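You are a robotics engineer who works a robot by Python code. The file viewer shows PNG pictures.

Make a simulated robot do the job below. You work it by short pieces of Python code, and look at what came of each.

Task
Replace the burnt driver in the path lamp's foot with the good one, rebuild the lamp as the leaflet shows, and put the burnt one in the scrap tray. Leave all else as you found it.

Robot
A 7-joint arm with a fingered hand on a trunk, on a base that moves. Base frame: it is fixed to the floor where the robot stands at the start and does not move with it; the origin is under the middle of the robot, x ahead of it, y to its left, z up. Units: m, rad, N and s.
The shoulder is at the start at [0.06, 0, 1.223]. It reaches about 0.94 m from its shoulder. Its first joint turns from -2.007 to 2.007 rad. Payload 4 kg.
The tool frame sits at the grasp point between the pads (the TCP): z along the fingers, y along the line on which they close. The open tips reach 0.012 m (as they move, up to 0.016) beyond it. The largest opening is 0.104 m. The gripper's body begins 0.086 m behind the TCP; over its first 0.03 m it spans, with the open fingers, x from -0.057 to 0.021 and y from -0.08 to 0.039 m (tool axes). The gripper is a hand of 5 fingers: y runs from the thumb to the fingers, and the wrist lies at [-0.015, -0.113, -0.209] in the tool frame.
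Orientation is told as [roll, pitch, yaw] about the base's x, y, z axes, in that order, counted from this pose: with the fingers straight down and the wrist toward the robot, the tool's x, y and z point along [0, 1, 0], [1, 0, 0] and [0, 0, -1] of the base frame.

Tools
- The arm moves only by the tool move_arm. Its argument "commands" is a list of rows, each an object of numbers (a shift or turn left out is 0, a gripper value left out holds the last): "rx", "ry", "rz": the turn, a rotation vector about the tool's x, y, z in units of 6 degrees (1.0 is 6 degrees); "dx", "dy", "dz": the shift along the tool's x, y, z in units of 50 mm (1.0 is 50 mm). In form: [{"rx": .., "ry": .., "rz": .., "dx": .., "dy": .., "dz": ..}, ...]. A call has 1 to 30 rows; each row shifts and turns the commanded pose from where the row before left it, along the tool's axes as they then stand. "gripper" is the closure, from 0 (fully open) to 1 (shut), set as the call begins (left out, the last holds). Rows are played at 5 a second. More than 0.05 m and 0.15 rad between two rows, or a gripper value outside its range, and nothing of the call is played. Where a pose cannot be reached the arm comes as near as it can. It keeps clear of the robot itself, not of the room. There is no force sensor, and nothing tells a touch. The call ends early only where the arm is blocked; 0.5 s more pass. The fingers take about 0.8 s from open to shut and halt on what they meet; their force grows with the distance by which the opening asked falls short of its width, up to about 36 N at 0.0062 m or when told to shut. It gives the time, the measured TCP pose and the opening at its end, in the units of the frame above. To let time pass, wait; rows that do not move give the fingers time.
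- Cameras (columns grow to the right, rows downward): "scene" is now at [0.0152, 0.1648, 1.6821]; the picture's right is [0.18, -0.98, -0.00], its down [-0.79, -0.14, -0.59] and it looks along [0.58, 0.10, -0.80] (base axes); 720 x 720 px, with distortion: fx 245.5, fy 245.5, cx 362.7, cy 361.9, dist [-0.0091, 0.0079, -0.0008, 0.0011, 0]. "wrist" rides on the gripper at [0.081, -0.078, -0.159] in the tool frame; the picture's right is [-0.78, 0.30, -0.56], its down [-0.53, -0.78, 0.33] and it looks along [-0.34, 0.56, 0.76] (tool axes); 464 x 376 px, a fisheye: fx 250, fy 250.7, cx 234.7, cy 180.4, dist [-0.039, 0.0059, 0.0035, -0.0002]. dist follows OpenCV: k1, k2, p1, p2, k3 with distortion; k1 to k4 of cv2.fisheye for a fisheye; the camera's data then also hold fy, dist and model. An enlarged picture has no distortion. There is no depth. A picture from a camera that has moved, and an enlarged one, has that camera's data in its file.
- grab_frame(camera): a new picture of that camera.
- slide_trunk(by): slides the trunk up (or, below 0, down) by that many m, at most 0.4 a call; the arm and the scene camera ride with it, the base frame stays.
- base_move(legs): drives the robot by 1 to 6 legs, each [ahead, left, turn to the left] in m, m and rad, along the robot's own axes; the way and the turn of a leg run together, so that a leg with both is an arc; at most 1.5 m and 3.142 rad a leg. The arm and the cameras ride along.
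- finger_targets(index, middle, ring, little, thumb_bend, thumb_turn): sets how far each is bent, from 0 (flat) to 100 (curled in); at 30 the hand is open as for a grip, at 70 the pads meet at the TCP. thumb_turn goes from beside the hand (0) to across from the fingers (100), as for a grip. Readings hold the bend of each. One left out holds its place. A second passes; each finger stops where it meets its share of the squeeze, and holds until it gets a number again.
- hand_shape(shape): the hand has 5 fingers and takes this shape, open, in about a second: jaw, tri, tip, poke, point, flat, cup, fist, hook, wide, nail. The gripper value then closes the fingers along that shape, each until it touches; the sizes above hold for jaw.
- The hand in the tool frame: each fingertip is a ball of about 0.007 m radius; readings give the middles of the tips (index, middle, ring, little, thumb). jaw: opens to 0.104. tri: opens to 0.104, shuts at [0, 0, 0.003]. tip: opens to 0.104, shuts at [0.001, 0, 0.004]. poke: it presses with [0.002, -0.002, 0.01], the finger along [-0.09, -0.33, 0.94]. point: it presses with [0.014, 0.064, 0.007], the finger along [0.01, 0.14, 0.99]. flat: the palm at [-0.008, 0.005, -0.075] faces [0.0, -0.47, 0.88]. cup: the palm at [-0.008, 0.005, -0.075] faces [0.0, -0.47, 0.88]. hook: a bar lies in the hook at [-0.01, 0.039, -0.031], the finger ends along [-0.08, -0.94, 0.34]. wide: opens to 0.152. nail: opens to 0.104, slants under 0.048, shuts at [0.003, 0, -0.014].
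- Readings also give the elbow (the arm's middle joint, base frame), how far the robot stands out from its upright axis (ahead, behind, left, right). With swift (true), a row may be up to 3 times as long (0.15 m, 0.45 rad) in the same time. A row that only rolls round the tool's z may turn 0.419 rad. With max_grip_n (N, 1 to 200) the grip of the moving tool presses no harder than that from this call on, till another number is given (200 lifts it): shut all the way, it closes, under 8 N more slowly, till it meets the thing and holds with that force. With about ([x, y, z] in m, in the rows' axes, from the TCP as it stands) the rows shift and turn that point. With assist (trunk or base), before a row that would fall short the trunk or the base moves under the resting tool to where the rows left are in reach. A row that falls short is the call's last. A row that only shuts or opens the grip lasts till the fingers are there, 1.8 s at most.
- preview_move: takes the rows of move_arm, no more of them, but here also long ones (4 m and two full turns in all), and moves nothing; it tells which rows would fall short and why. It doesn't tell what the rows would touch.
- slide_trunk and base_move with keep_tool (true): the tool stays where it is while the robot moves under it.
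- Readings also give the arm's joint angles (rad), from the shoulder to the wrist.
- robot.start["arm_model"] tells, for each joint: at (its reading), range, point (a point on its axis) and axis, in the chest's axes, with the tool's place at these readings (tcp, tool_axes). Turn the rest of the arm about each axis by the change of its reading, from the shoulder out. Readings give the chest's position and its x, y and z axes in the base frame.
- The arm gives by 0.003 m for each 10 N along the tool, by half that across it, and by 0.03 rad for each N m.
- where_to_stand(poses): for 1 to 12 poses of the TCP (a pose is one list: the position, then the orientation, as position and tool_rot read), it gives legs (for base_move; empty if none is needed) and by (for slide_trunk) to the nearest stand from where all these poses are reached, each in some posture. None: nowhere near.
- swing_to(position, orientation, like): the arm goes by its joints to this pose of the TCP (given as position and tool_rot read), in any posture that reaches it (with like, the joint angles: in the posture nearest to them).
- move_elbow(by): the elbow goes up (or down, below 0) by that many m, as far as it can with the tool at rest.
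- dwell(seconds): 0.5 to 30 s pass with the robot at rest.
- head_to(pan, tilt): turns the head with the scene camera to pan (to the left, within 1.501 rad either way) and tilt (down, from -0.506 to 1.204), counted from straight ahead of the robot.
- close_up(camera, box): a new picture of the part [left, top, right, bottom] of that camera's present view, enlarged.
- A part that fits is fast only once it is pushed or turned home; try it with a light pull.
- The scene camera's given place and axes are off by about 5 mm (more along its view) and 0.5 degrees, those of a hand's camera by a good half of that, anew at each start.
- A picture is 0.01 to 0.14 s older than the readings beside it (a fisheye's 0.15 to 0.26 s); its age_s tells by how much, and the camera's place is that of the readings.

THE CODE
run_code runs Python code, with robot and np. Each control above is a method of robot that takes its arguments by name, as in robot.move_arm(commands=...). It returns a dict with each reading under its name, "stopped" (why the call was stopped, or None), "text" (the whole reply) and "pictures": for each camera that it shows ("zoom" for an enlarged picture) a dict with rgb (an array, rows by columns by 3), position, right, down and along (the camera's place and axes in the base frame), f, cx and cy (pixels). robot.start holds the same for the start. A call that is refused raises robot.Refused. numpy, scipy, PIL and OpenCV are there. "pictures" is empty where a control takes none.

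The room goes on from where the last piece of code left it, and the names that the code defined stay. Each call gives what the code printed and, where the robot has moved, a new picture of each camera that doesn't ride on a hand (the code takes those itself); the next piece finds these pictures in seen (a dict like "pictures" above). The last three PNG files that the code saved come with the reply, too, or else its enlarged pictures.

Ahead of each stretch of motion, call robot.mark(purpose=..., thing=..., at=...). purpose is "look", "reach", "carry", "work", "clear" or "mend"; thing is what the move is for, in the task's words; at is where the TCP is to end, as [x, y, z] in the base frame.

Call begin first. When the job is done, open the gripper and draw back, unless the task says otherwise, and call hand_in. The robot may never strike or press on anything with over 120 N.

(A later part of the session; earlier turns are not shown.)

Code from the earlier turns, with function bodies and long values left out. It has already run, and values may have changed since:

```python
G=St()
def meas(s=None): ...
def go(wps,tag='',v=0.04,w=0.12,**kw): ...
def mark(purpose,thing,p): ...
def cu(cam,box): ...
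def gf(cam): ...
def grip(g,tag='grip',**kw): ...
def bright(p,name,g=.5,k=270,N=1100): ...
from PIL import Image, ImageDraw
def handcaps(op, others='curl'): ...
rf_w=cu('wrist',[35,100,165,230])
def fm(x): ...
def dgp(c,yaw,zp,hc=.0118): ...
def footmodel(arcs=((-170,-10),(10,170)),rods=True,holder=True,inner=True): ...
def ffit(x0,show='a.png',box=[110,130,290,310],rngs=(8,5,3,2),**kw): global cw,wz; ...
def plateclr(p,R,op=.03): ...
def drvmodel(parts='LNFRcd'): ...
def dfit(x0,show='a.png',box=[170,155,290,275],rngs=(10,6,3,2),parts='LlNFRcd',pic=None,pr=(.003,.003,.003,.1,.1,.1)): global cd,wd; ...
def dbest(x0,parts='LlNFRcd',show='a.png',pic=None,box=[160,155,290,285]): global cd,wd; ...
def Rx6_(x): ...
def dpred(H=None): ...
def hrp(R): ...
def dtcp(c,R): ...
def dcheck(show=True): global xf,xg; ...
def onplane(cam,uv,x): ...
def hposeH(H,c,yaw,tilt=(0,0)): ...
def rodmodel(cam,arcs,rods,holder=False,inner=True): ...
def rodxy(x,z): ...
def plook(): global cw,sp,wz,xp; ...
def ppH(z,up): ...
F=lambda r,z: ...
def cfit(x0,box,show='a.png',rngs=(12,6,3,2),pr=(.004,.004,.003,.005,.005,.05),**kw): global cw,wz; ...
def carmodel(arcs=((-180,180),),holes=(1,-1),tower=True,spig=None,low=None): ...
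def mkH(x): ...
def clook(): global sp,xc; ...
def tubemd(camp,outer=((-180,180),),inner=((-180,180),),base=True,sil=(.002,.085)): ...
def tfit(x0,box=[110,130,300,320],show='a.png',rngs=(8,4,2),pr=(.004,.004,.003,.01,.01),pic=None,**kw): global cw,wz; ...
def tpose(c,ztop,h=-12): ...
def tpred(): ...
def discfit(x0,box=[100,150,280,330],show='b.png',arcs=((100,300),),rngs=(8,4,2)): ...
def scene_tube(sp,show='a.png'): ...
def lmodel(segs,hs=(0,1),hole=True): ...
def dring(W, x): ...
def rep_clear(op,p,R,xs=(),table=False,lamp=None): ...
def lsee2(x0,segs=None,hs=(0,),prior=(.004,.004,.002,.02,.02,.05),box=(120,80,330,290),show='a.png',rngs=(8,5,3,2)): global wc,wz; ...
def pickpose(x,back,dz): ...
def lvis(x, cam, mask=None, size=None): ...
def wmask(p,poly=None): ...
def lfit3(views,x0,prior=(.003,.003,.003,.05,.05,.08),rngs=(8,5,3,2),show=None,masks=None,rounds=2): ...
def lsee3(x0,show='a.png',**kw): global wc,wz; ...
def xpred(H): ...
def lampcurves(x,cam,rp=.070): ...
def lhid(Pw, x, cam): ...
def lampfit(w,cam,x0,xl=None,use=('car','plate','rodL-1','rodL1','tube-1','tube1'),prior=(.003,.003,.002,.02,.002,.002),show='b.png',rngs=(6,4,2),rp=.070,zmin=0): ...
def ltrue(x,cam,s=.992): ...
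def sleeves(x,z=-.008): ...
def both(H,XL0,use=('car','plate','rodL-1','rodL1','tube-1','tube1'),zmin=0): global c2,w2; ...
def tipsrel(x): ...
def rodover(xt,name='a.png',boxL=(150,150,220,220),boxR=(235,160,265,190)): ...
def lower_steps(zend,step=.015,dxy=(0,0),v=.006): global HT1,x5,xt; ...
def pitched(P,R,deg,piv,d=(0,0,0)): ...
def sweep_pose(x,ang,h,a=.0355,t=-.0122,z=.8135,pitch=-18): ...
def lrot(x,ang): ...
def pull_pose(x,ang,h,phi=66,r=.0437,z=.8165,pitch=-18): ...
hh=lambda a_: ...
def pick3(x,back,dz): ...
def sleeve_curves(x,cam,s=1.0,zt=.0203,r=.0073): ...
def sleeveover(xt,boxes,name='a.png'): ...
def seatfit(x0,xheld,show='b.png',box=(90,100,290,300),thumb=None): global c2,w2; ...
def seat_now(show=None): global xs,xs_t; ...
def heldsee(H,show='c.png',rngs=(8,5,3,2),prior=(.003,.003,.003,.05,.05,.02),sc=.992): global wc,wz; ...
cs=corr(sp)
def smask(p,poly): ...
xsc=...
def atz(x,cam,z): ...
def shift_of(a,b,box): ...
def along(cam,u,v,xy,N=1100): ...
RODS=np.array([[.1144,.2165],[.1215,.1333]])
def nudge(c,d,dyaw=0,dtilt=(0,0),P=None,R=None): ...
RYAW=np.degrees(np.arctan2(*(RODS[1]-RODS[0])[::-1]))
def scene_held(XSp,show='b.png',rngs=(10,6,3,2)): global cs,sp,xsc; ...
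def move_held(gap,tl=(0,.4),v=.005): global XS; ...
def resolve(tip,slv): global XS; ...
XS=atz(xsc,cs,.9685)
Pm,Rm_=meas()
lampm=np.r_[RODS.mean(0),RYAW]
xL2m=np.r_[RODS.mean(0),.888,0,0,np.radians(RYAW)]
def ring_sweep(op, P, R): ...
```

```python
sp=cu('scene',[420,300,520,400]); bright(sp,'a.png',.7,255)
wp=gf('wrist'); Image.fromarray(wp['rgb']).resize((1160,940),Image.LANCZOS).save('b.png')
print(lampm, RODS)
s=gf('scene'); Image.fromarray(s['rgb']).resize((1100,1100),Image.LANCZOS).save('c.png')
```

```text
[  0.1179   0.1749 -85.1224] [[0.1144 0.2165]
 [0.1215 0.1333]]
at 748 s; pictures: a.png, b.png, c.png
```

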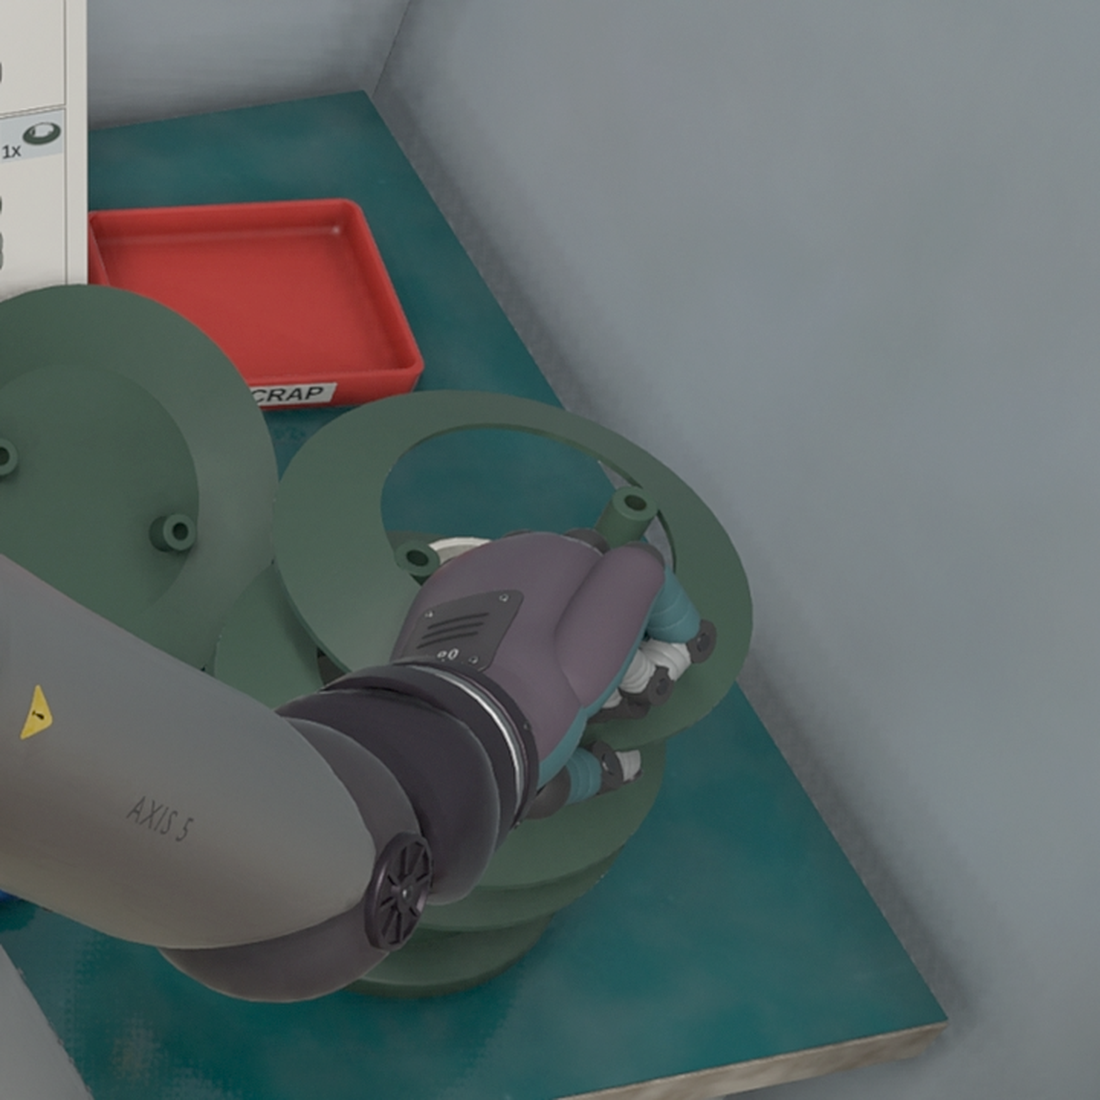

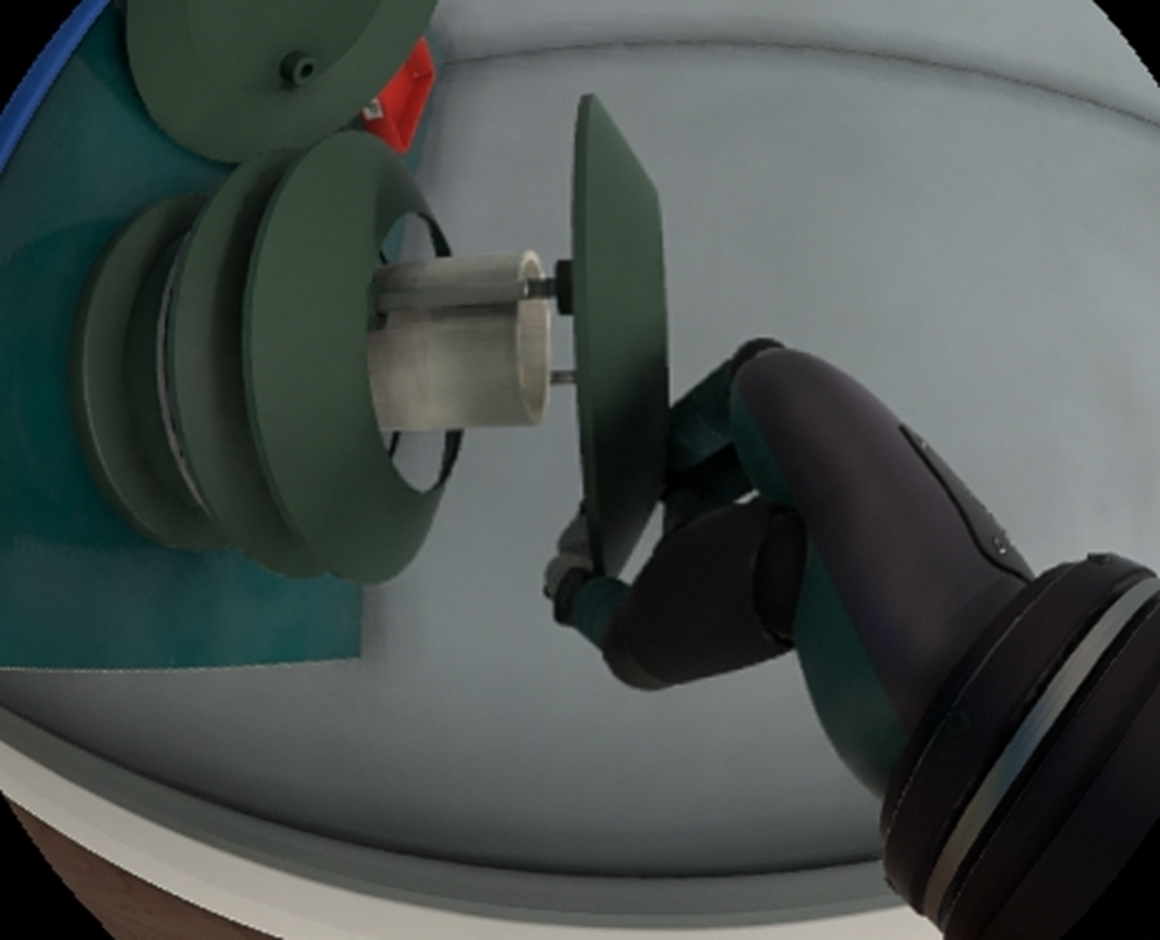

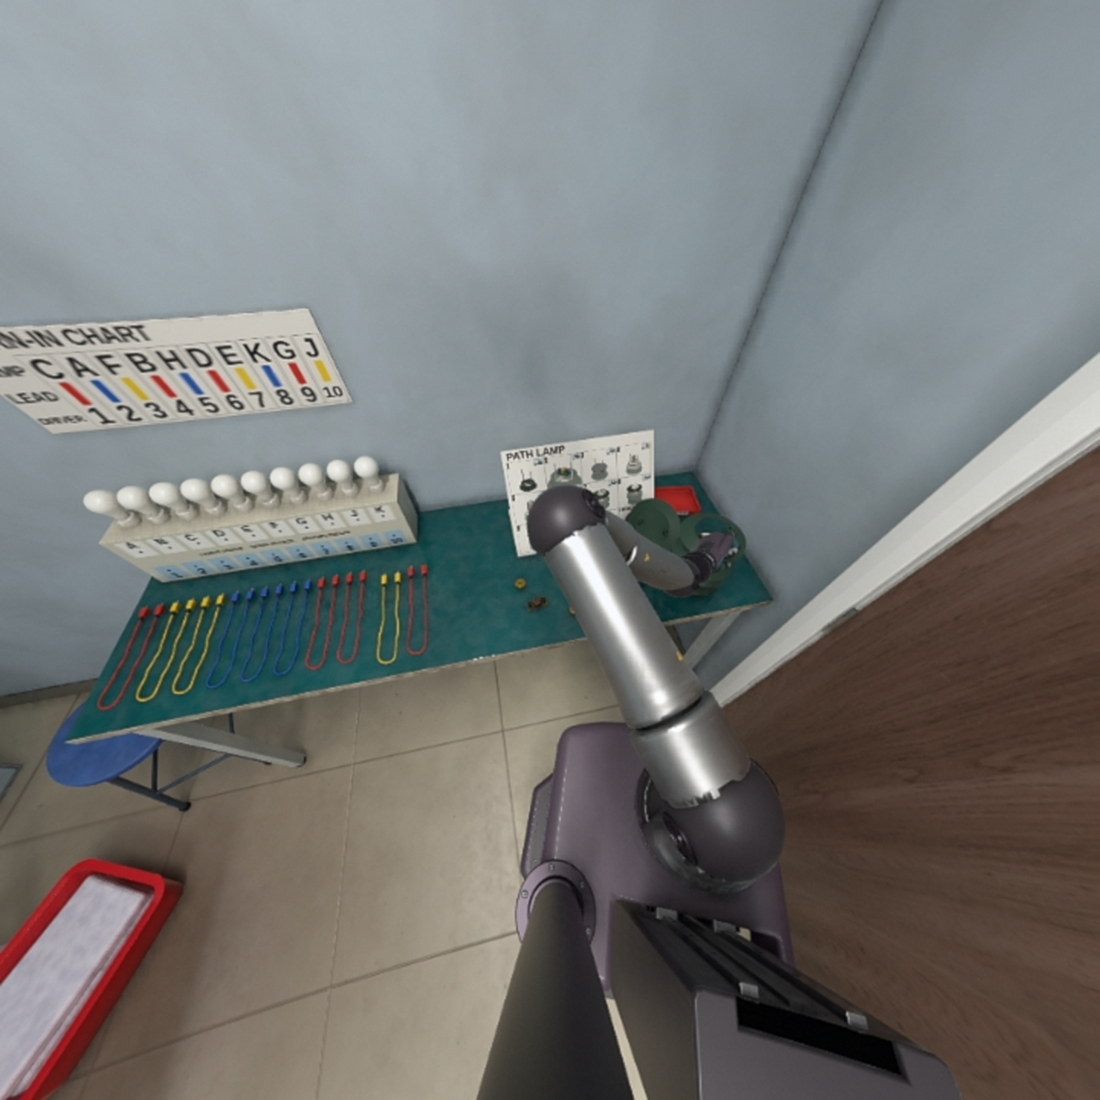

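```python
HH=mkH(XS)
P1=G.p+[0,0,-.009]
s=go([(P1,G.R)],'down',v=.003,w=.1)
XS=xpred(HH)
wp=gf('wrist'); Image.fromarray(wp['rgb']).resize((1160,940),Image.LANCZOS).save('a.png')
scene_held(XS)
```

```text
down t 749.5 stop None pos [0.0445 0.1682 0.9514] err mm [-1.6  1.9  1.1] rot [0.15 0.29 0.03] open 0.0135 q [-0.66  1.28 -0.79  1.89  0.76 -0.54 -0.39] elb [-0.06  0.6   1.32]
  louvre [0.1203 0.1722 0.9542] [  0.7  -0.9 -85.2] (296, 0.28)
at 750 s; pictures: scene, a.png, b.png
```

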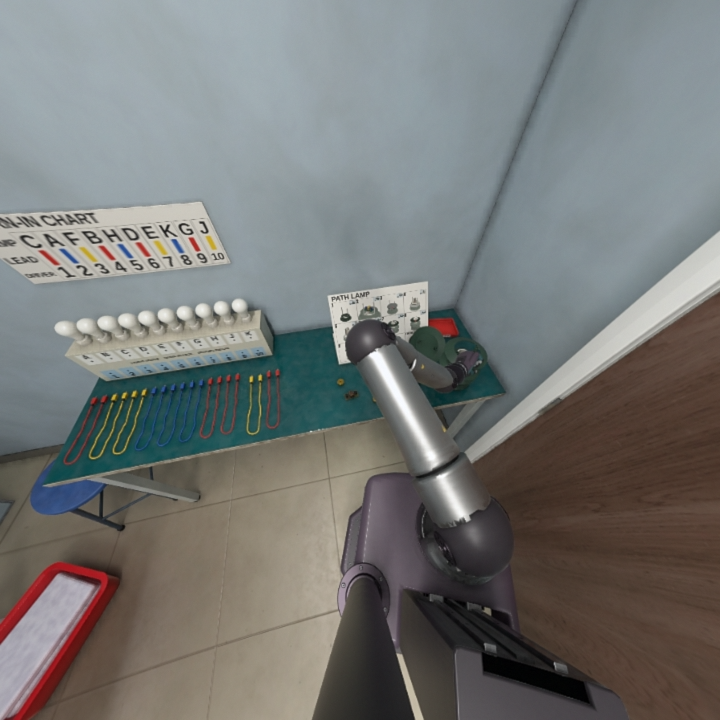

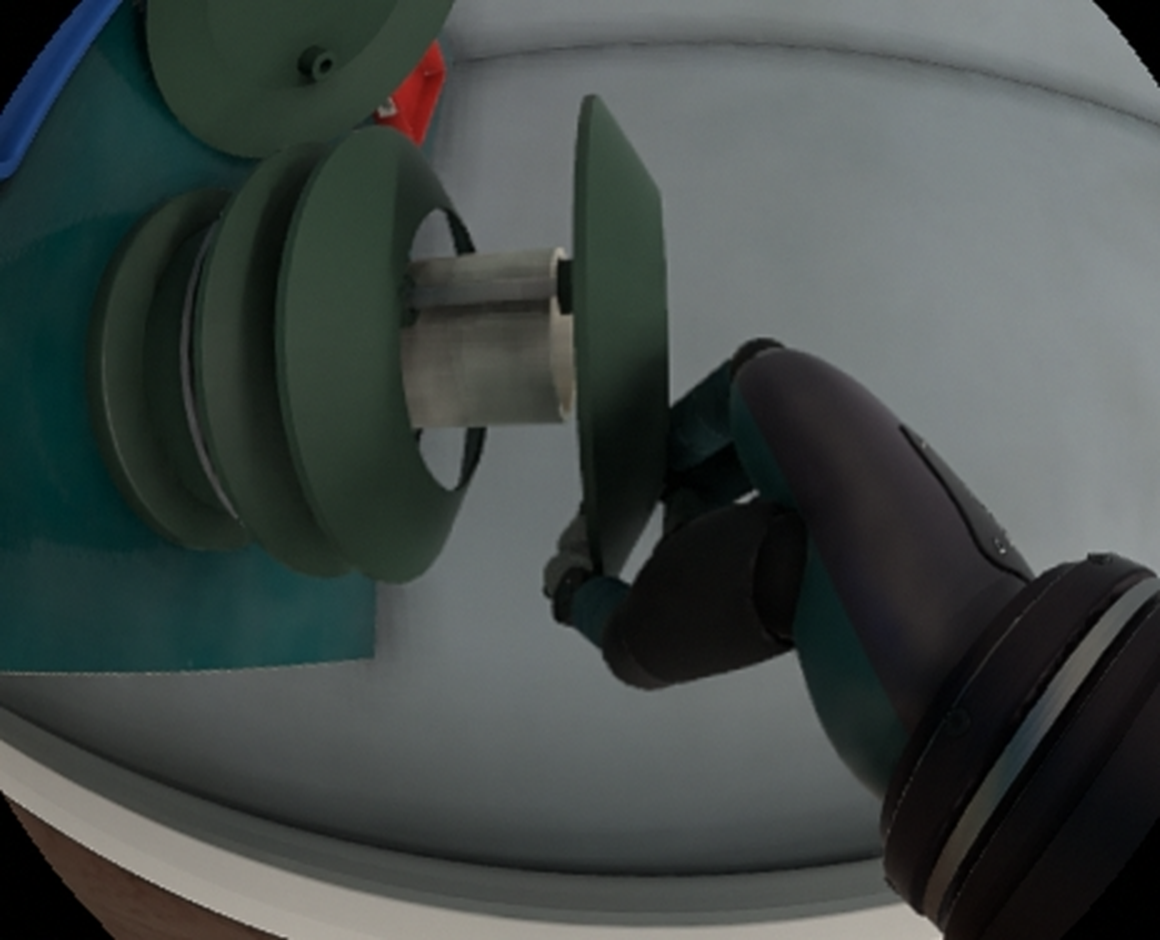

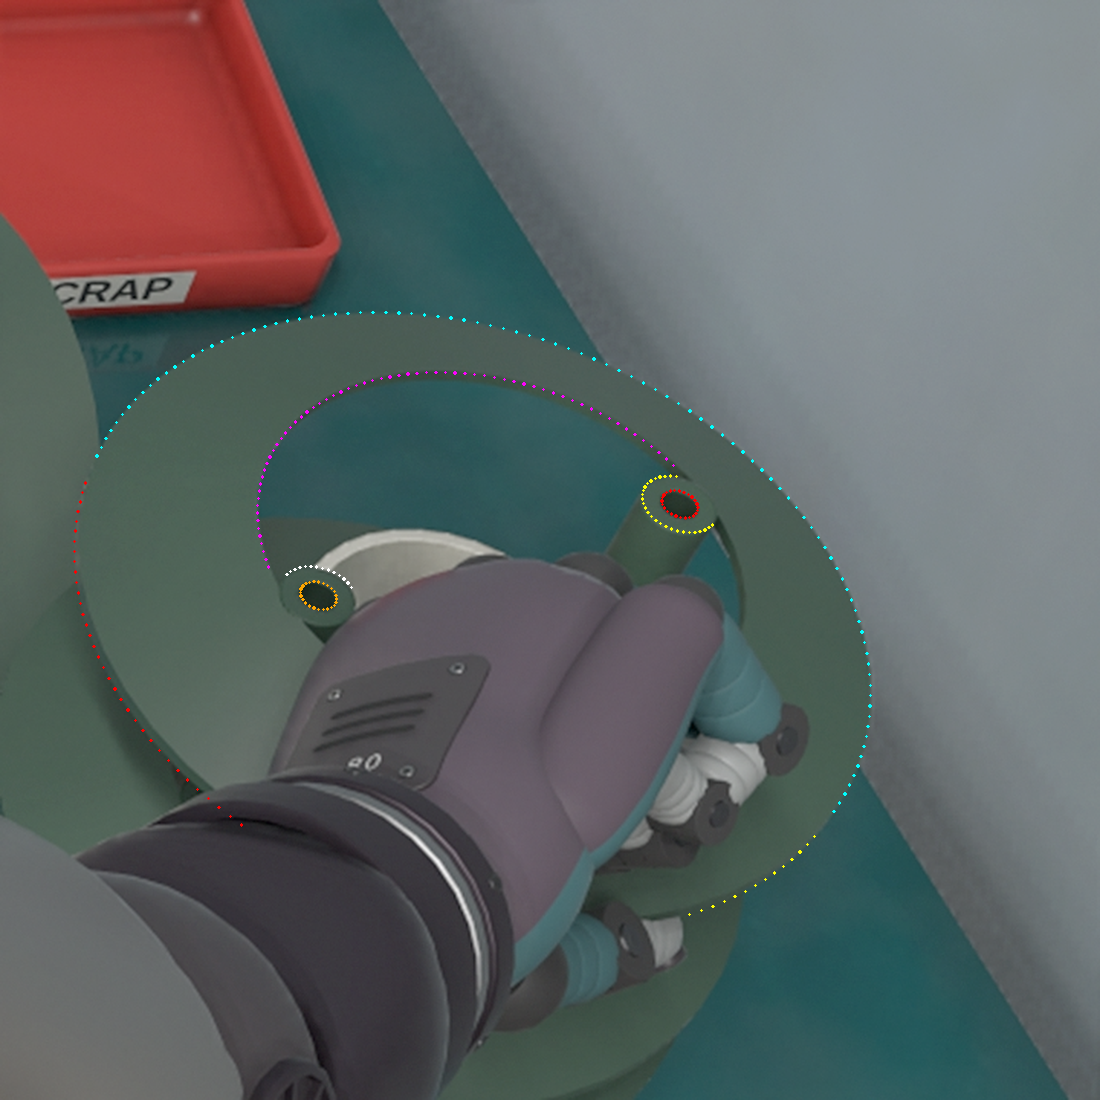

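```python
x2=np.array([lampm[0],lampm[1],.888,0,0,np.radians(RYAW)])
for dz in (0,-.005,-.009,-.013):
    print('rim z',XS[2]+dz)
    for op in (.0135,.04,.06,.07,.08,.09,.1):
        xx=XS.copy(); xx[2]+=dz
        # worst clearance over the whole fall
        res=[]
        Pc,Rr,N=handcaps(op); W=Pc@G.R.T+G.p+[0,0,dz]
        for z in np.arange(xx[2],.9163,-.002):
            y=xx.copy(); y[2]=z; d=dring(W,y)-Rr; res.append((d.min(),N[d.argmin()],z))
        w=min(res)
        o=rep_clear(op,G.p+[0,0,dz],G.R,[x2],False,lamp=lampm)
        print('  op',op,'fall worst %.1f %s z%.3f'%(w[0]*1e3,w[1],w[2]),'| tube',o['tube'],'| rods',o['rods'],'| l2',o['ring0'])
```

```text
rim z 0.9595
  op 0.0135 fall worst -7.9 i2 z0.948 | tube i2 18.2 ttip 48.2 m1 33.9 | rods i1 30.0 t1 74.7 palm 32.1 | l2 itip 38.5 ttip 42.1 m2 65.7
  op 0.04 fall worst -6.7 itip z0.938 | tube i2 14.5 ttip 59.8 m1 33.9 | rods i1 29.4 t1 78.8 palm 32.1 | l2 itip 39.9 ttip 44.5 m2 65.7
  op 0.06 fall worst -5.8 itip z0.940 | tube itip 12.4 ttip 68.8 m1 33.9 | rods i1 29.1 t1 81.4 palm 32.1 | l2 itip 42.3 ttip 46.4 m2 65.7
  op 0.07 fall worst -3.3 itip z0.942 | tube itip 11.5 ttip 73.3 m1 33.9 | rods i1 28.9 t1 82.3 palm 32.1 | l2 itip 43.7 ttip 47.6 m2 65.7
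  op 0.08 fall worst -1.6 m2 z0.960 | tube itip 11.1 ttip 77.9 m1 33.9 | rods itip 26.7 t1 83.1 palm 32.1 | l2 itip 45.2 ttip 49.1 m2 65.7
  op 0.09 fall worst -1.6 m2 z0.960 | tube itip 11.0 t1 81.3 m1 33.9 | rods itip 21.9 t1 83.6 palm 32.1 | l2 itip 46.7 ttip 51.0 m2 65.7
  op 0.1 fall worst -1.6 m2 z0.960 | tube itip 11.3 t1 82.8 m1 33.9 | rods itip 17.0 t1 84.0 palm 32.1 | l2 itip 48.2 ttip 53.3 m2 65.7
rim z 0.9545
  op 0.0135 fall worst -7.9 i2 z0.943 | tube i2 14.9 ttip 48.2 m1 29.3 | rods i1 26.6 t1 73.8 palm 28.1 | l2 itip 33.8 ttip 37.7 m2 60.9
  op 0.04 fall worst -6.7 itip z0.932 | tube i2 10.4 ttip 59.8 m1 29.3 | rods i1 26.1 t1 77.9 palm 28.1 | l2 itip 34.9 ttip 40.1 m2 60.9
  op 0.06 fall worst -5.8 itip z0.934 | tube itip 8.7 ttip 68.8 m1 29.3 | rods i1 25.6 t1 80.2 palm 28.1 | l2 itip 37.3 ttip 42.0 m2 60.9
  op 0.07 fall worst -3.3 itip z0.936 | tube itip 7.8 ttip 73.3 m1 29.3 | rods i1 25.4 t1 81.0 palm 28.1 | l2 itip 38.7 ttip 43.4 m2 60.9
  op 0.08 fall worst -1.6 m2 z0.955 | tube itip 7.2 ttip 77.9 m1 29.3 | rods i1 25.2 t1 81.6 palm 28.1 | l2 itip 40.2 ttip 45.2 m2 60.9
  op 0.09 fall worst -1.6 m2 z0.955 | tube itip 7.0 t1 79.8 m1 29.3 | rods itip 21.9 t1 82.0 palm 28.1 | l2 itip 41.8 ttip 47.4 m2 60.9
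  op 0.1 fall worst -1.6 m2 z0.955 | tube itip 7.4 t1 81.3 m1 29.3 | rods itip 17.0 t1 82.2 palm 28.1 | l2 itip 43.2 ttip 49.9 m2 60.9
rim z 0.9505
  op 0.0135 fall worst -7.9 i2 z0.939 | tube i2 12.3 ttip 48.2 m1 25.8 | rods i1 24.0 t1 73.3 palm 25.0 | l2 itip 30.0 ttip 34.1 m2 57.1
  op 0.04 fall worst -6.7 itip z0.928 | tube i2 7.6 ttip 59.8 m1 25.8 | rods i1 23.4 t1 77.3 palm 25.0 | l2 itip 31.0 ttip 36.5 m2 57.1
  op 0.06 fall worst -5.8 itip z0.930 | tube i2 5.5 ttip 68.8 m1 25.8 | rods i1 23.1 t1 79.3 palm 25.0 | l2 itip 33.3 ttip 38.6 m2 57.1
  op 0.07 fall worst -3.3 itip z0.932 | tube itip 4.9 ttip 73.3 m1 25.8 | rods i1 22.9 t1 80.0 palm 25.0 | l2 itip 34.7 ttip 40.2 m2 57.1
  op 0.08 fall worst -1.6 m2 z0.951 | tube itip 4.1 t1 77.2 m1 25.8 | rods i1 22.6 t1 80.5 palm 25.0 | l2 itip 36.3 ttip 42.3 m2 57.1
  op 0.09 fall worst -1.6 m2 z0.951 | tube itip 4.0 t1 78.7 m1 25.8 | rods itip 21.9 t1 80.8 palm 25.0 | l2 itip 37.8 ttip 44.7 m2 57.1
  op 0.1 fall worst -1.6 m2 z0.951 | tube itip 4.0 t1 80.3 m1 25.8 | rods itip 17.0 t1 80.9 palm 25.0 | l2 itip 39.3 ttip 47.4 m2 57.1
rim z 0.9465
  op 0.0135 fall worst -7.9 i2 z0.934 | tube i2 9.8 ttip 48.2 m1 22.3 | rods i1 21.4 t1 72.9 palm 22.2 | l2 itip 26.4 ttip 30.6 m2 53.3
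  op 0.04 fall worst -6.7 itip z0.924 | tube i2 5.0 ttip 59.8 m1 22.3 | rods i1 21.1 t1 76.7 palm 22.2 | l2 itip 27.0 ttip 33.0 m2 53.3
  op 0.06 fall worst -5.8 itip z0.926 | tube i2 2.0 ttip 68.8 m1 22.3 | rods i1 20.6 t1 78.5 palm 22.2 | l2 itip 29.3 ttip 35.3 m2 53.3
  op 0.07 fall worst -3.3 itip z0.928 | tube i2 1.6 ttip 73.3 m1 22.3 | rods i1 20.4 t1 79.1 palm 22.2 | l2 itip 30.8 ttip 37.2 m2 53.3
  op 0.08 fall worst -1.6 m2 z0.947 | tube itip 1.3 t1 76.2 m1 22.3 | rods i1 20.2 t1 79.5 palm 22.2 | l2 itip 32.3 ttip 39.5 m2 53.3
  op 0.09 fall worst -1.6 m2 z0.947 | tube itip 0.7 t1 77.8 m1 22.3 | rods i1 20.0 t1 79.7 palm 22.2 | l2 itip 33.9 ttip 42.1 m2 53.3
  op 0.1 fall worst -1.6 m2 z0.947 | tube itip 0.9 t1 79.4 m1 22.3 | rods itip 17.0 t1 79.7 palm 22.2 | l2 itip 35.4 ttip 45.0 m2 53.3
at 750 s; pictures: none, as the robot has not moved
```

```python
P1=G.p+[0.0005,-0.0005,-.009]
s=go([(P1,G.R)],'down',v=.003,w=.1)
XS=xpred(HH)
wp=gf('wrist'); Image.fromarray(wp['rgb']).resize((1160,940),Image.LANCZOS).save('a.png')
scene_held(XS)
```

```text
down t 750.9 stop None pos [0.0467 0.1671 0.9438] err mm [0.  1.3 2.5] rot [0.17 0.34 0.03] open 0.0135 q [-0.65  1.3  -0.78  1.87  0.78 -0.54 -0.39] elb [-0.06  0.6   1.32]
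  louvre [0.1215 0.1722 0.9464] [  1.   -0.8 -85.1] (288, 0.27)
at 751 s; pictures: scene, a.png, b.png
```

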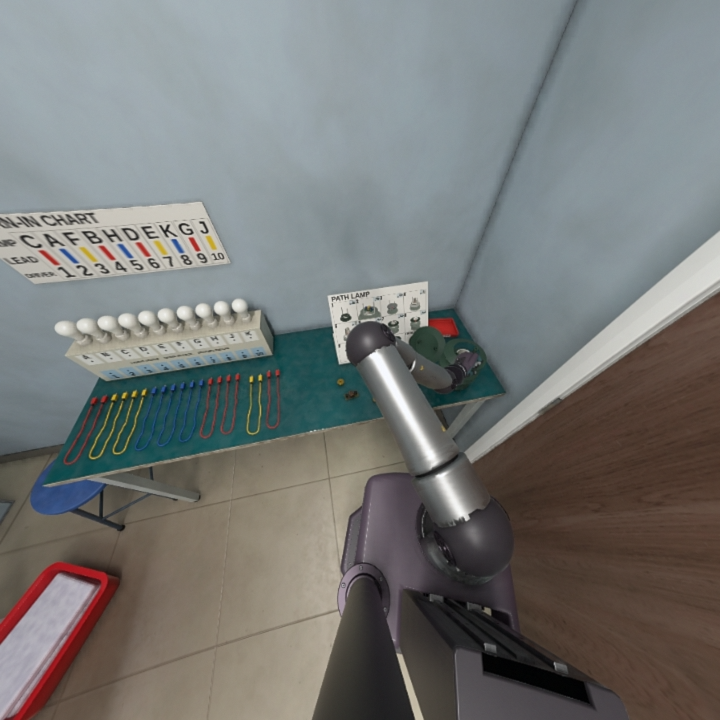

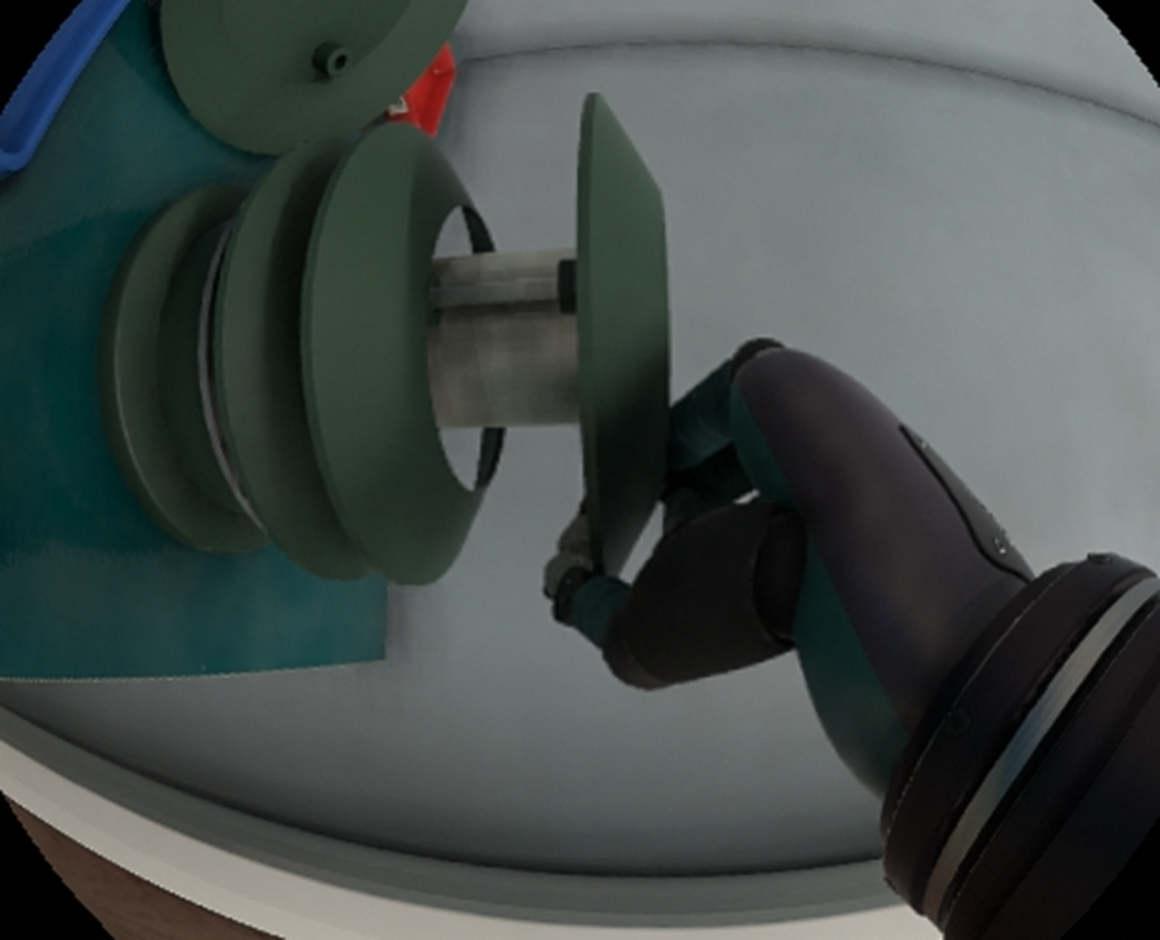

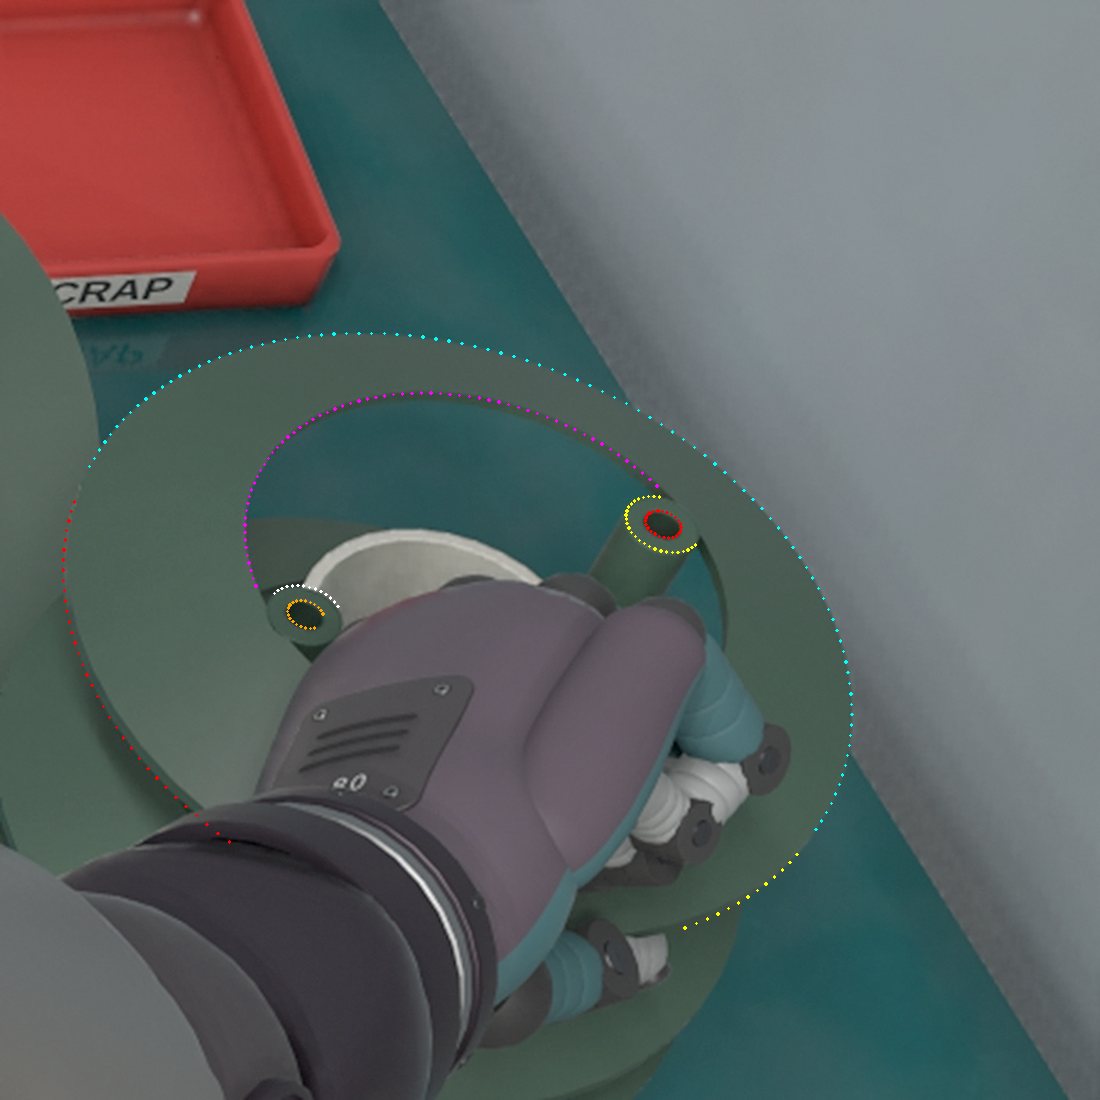

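```python
mark('clear','top louvre',G.p)
s=grip(.2)
wp=gf('wrist'); Image.fromarray(wp['rgb']).resize((1160,940),Image.LANCZOS).save('a.png')
sp=cu('scene',[430,330,490,390]); bright(sp,'b.png',.7,255)
```

```text
grip t 752.6 stop None pos [0.0468 0.1671 0.9439] err mm [0.2 1.3 2.6] rot [0.07 0.26 0.01] open 0.084 q [-0.65  1.3  -0.78  1.87  0.78 -0.55 -0.38] elb [-0.06  0.6   1.32]
   tips [[0.0005, 0.0494, 0.0043], [-0.0095, -0.004, -0.0478], [-0.0255, -0.0064, -0.0553], [-0.0371, -0.0076, -0.0623], [-0.0001, -0.0498, 0.0026]] [38.0, 93.0, 95.0, 97.0, 38.0, 98.0]
at 753 s; pictures: scene, a.png, b.png
```

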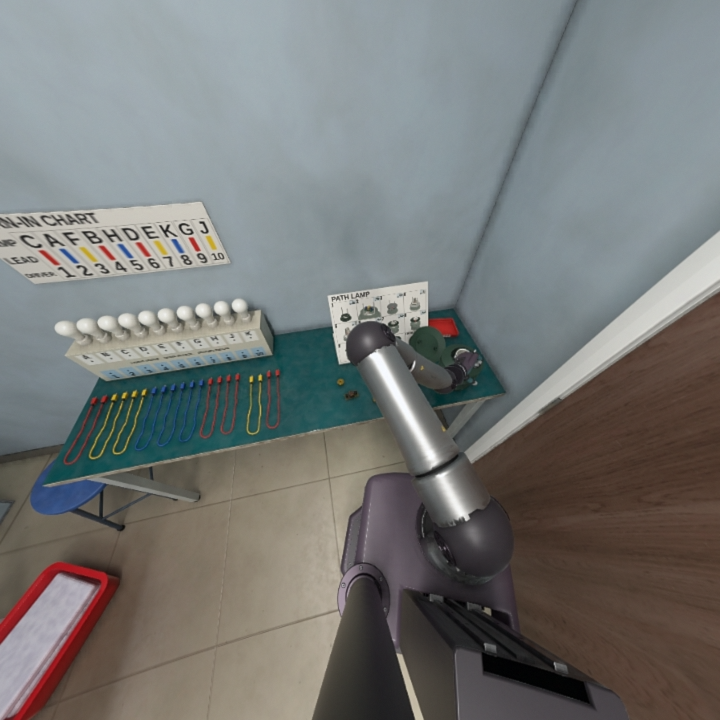

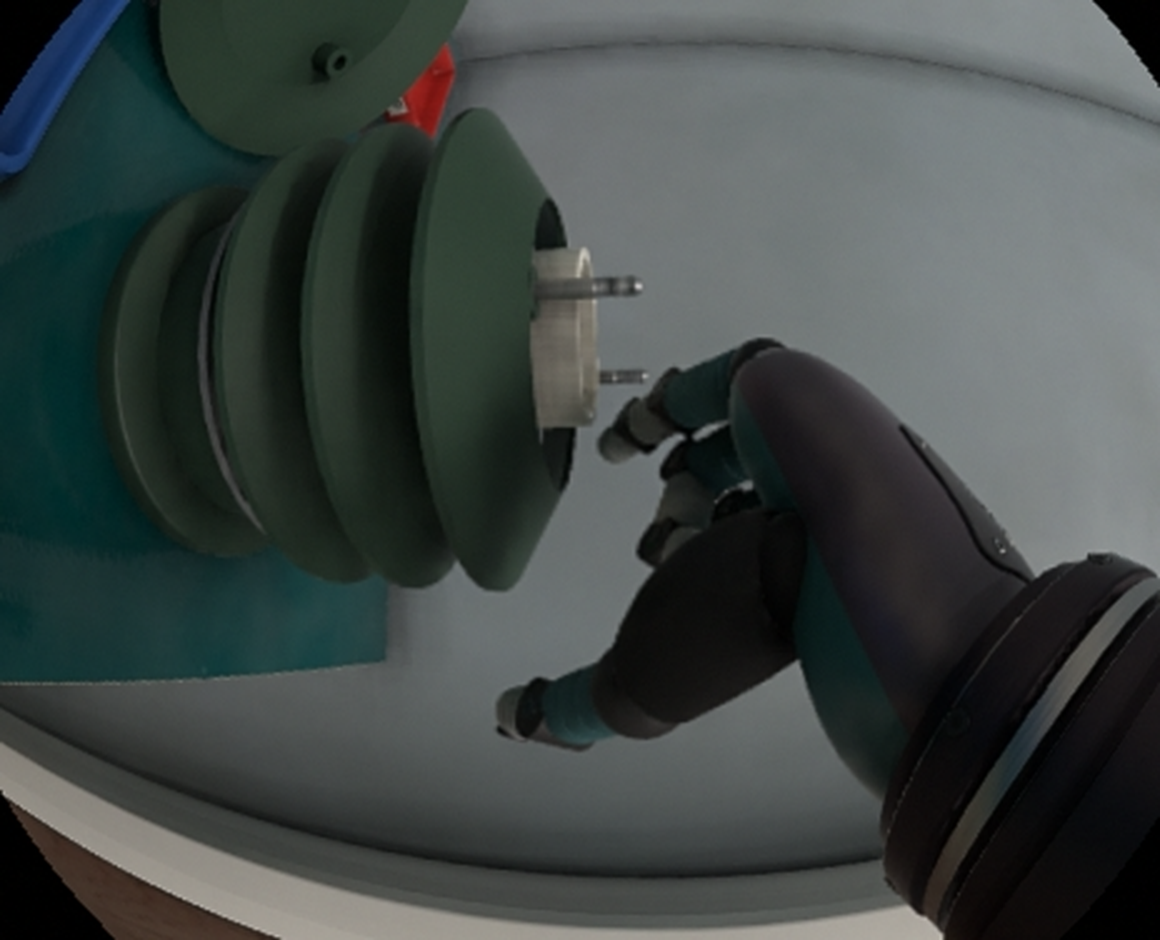

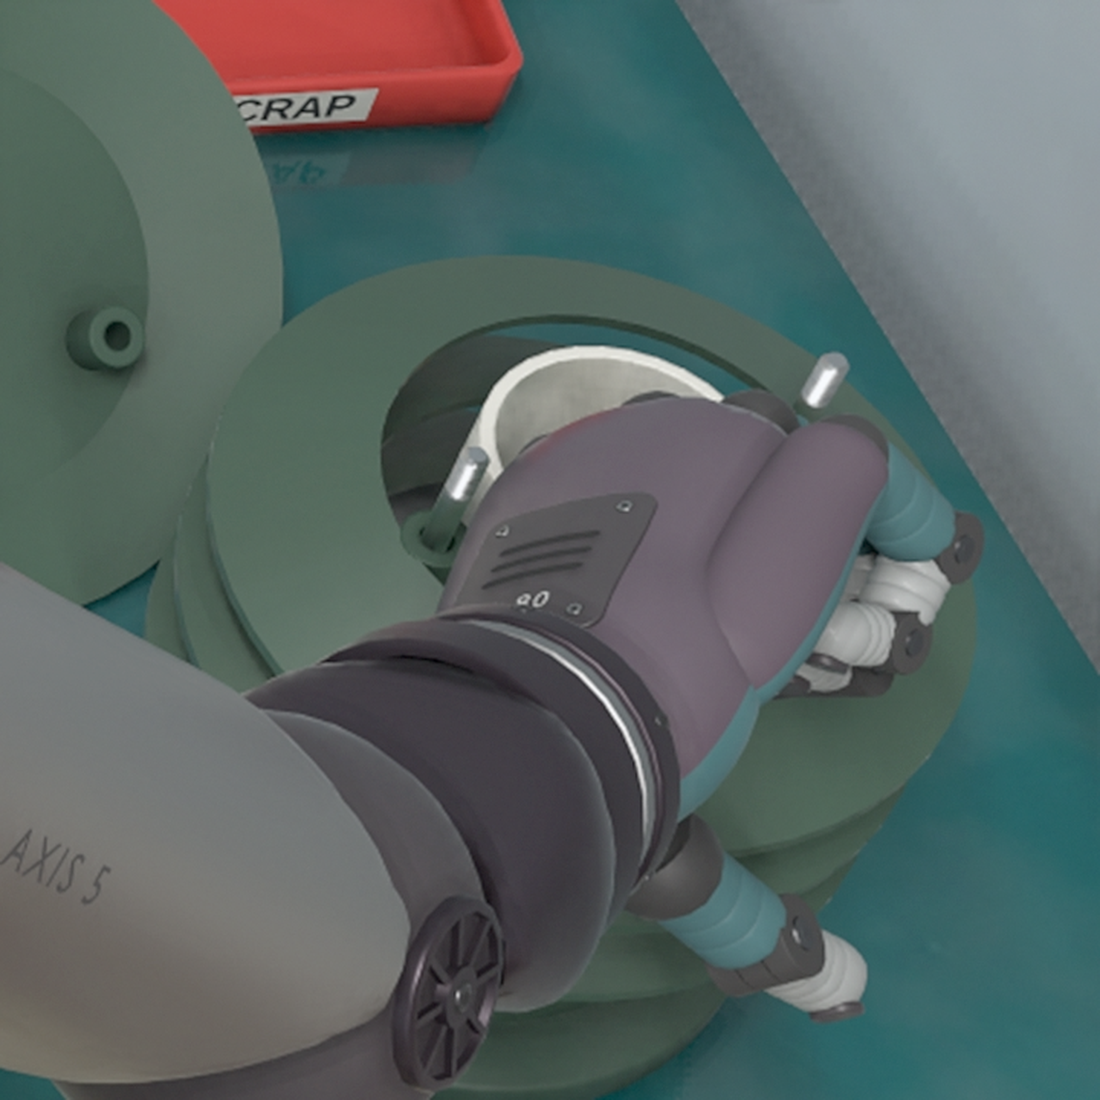

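```python
sp=cu('scene',[395,315,460,380]); bright(sp,'a.png',.6,270)
Image.fromarray(np.clip((rf_w['rgb']/255.)**.6*270,0,255).astype('uint8')).resize((1100,int(1100*rf_w['rgb'].shape[0]/rf_w['rgb'].shape[1])),Image.LANCZOS).save('b.png')
sl=cu('scene',[315,265,445,395]); bright(sl,'c.png',.8,255)
```

```text
at 753 s; pictures: a.png, b.png, c.png
```

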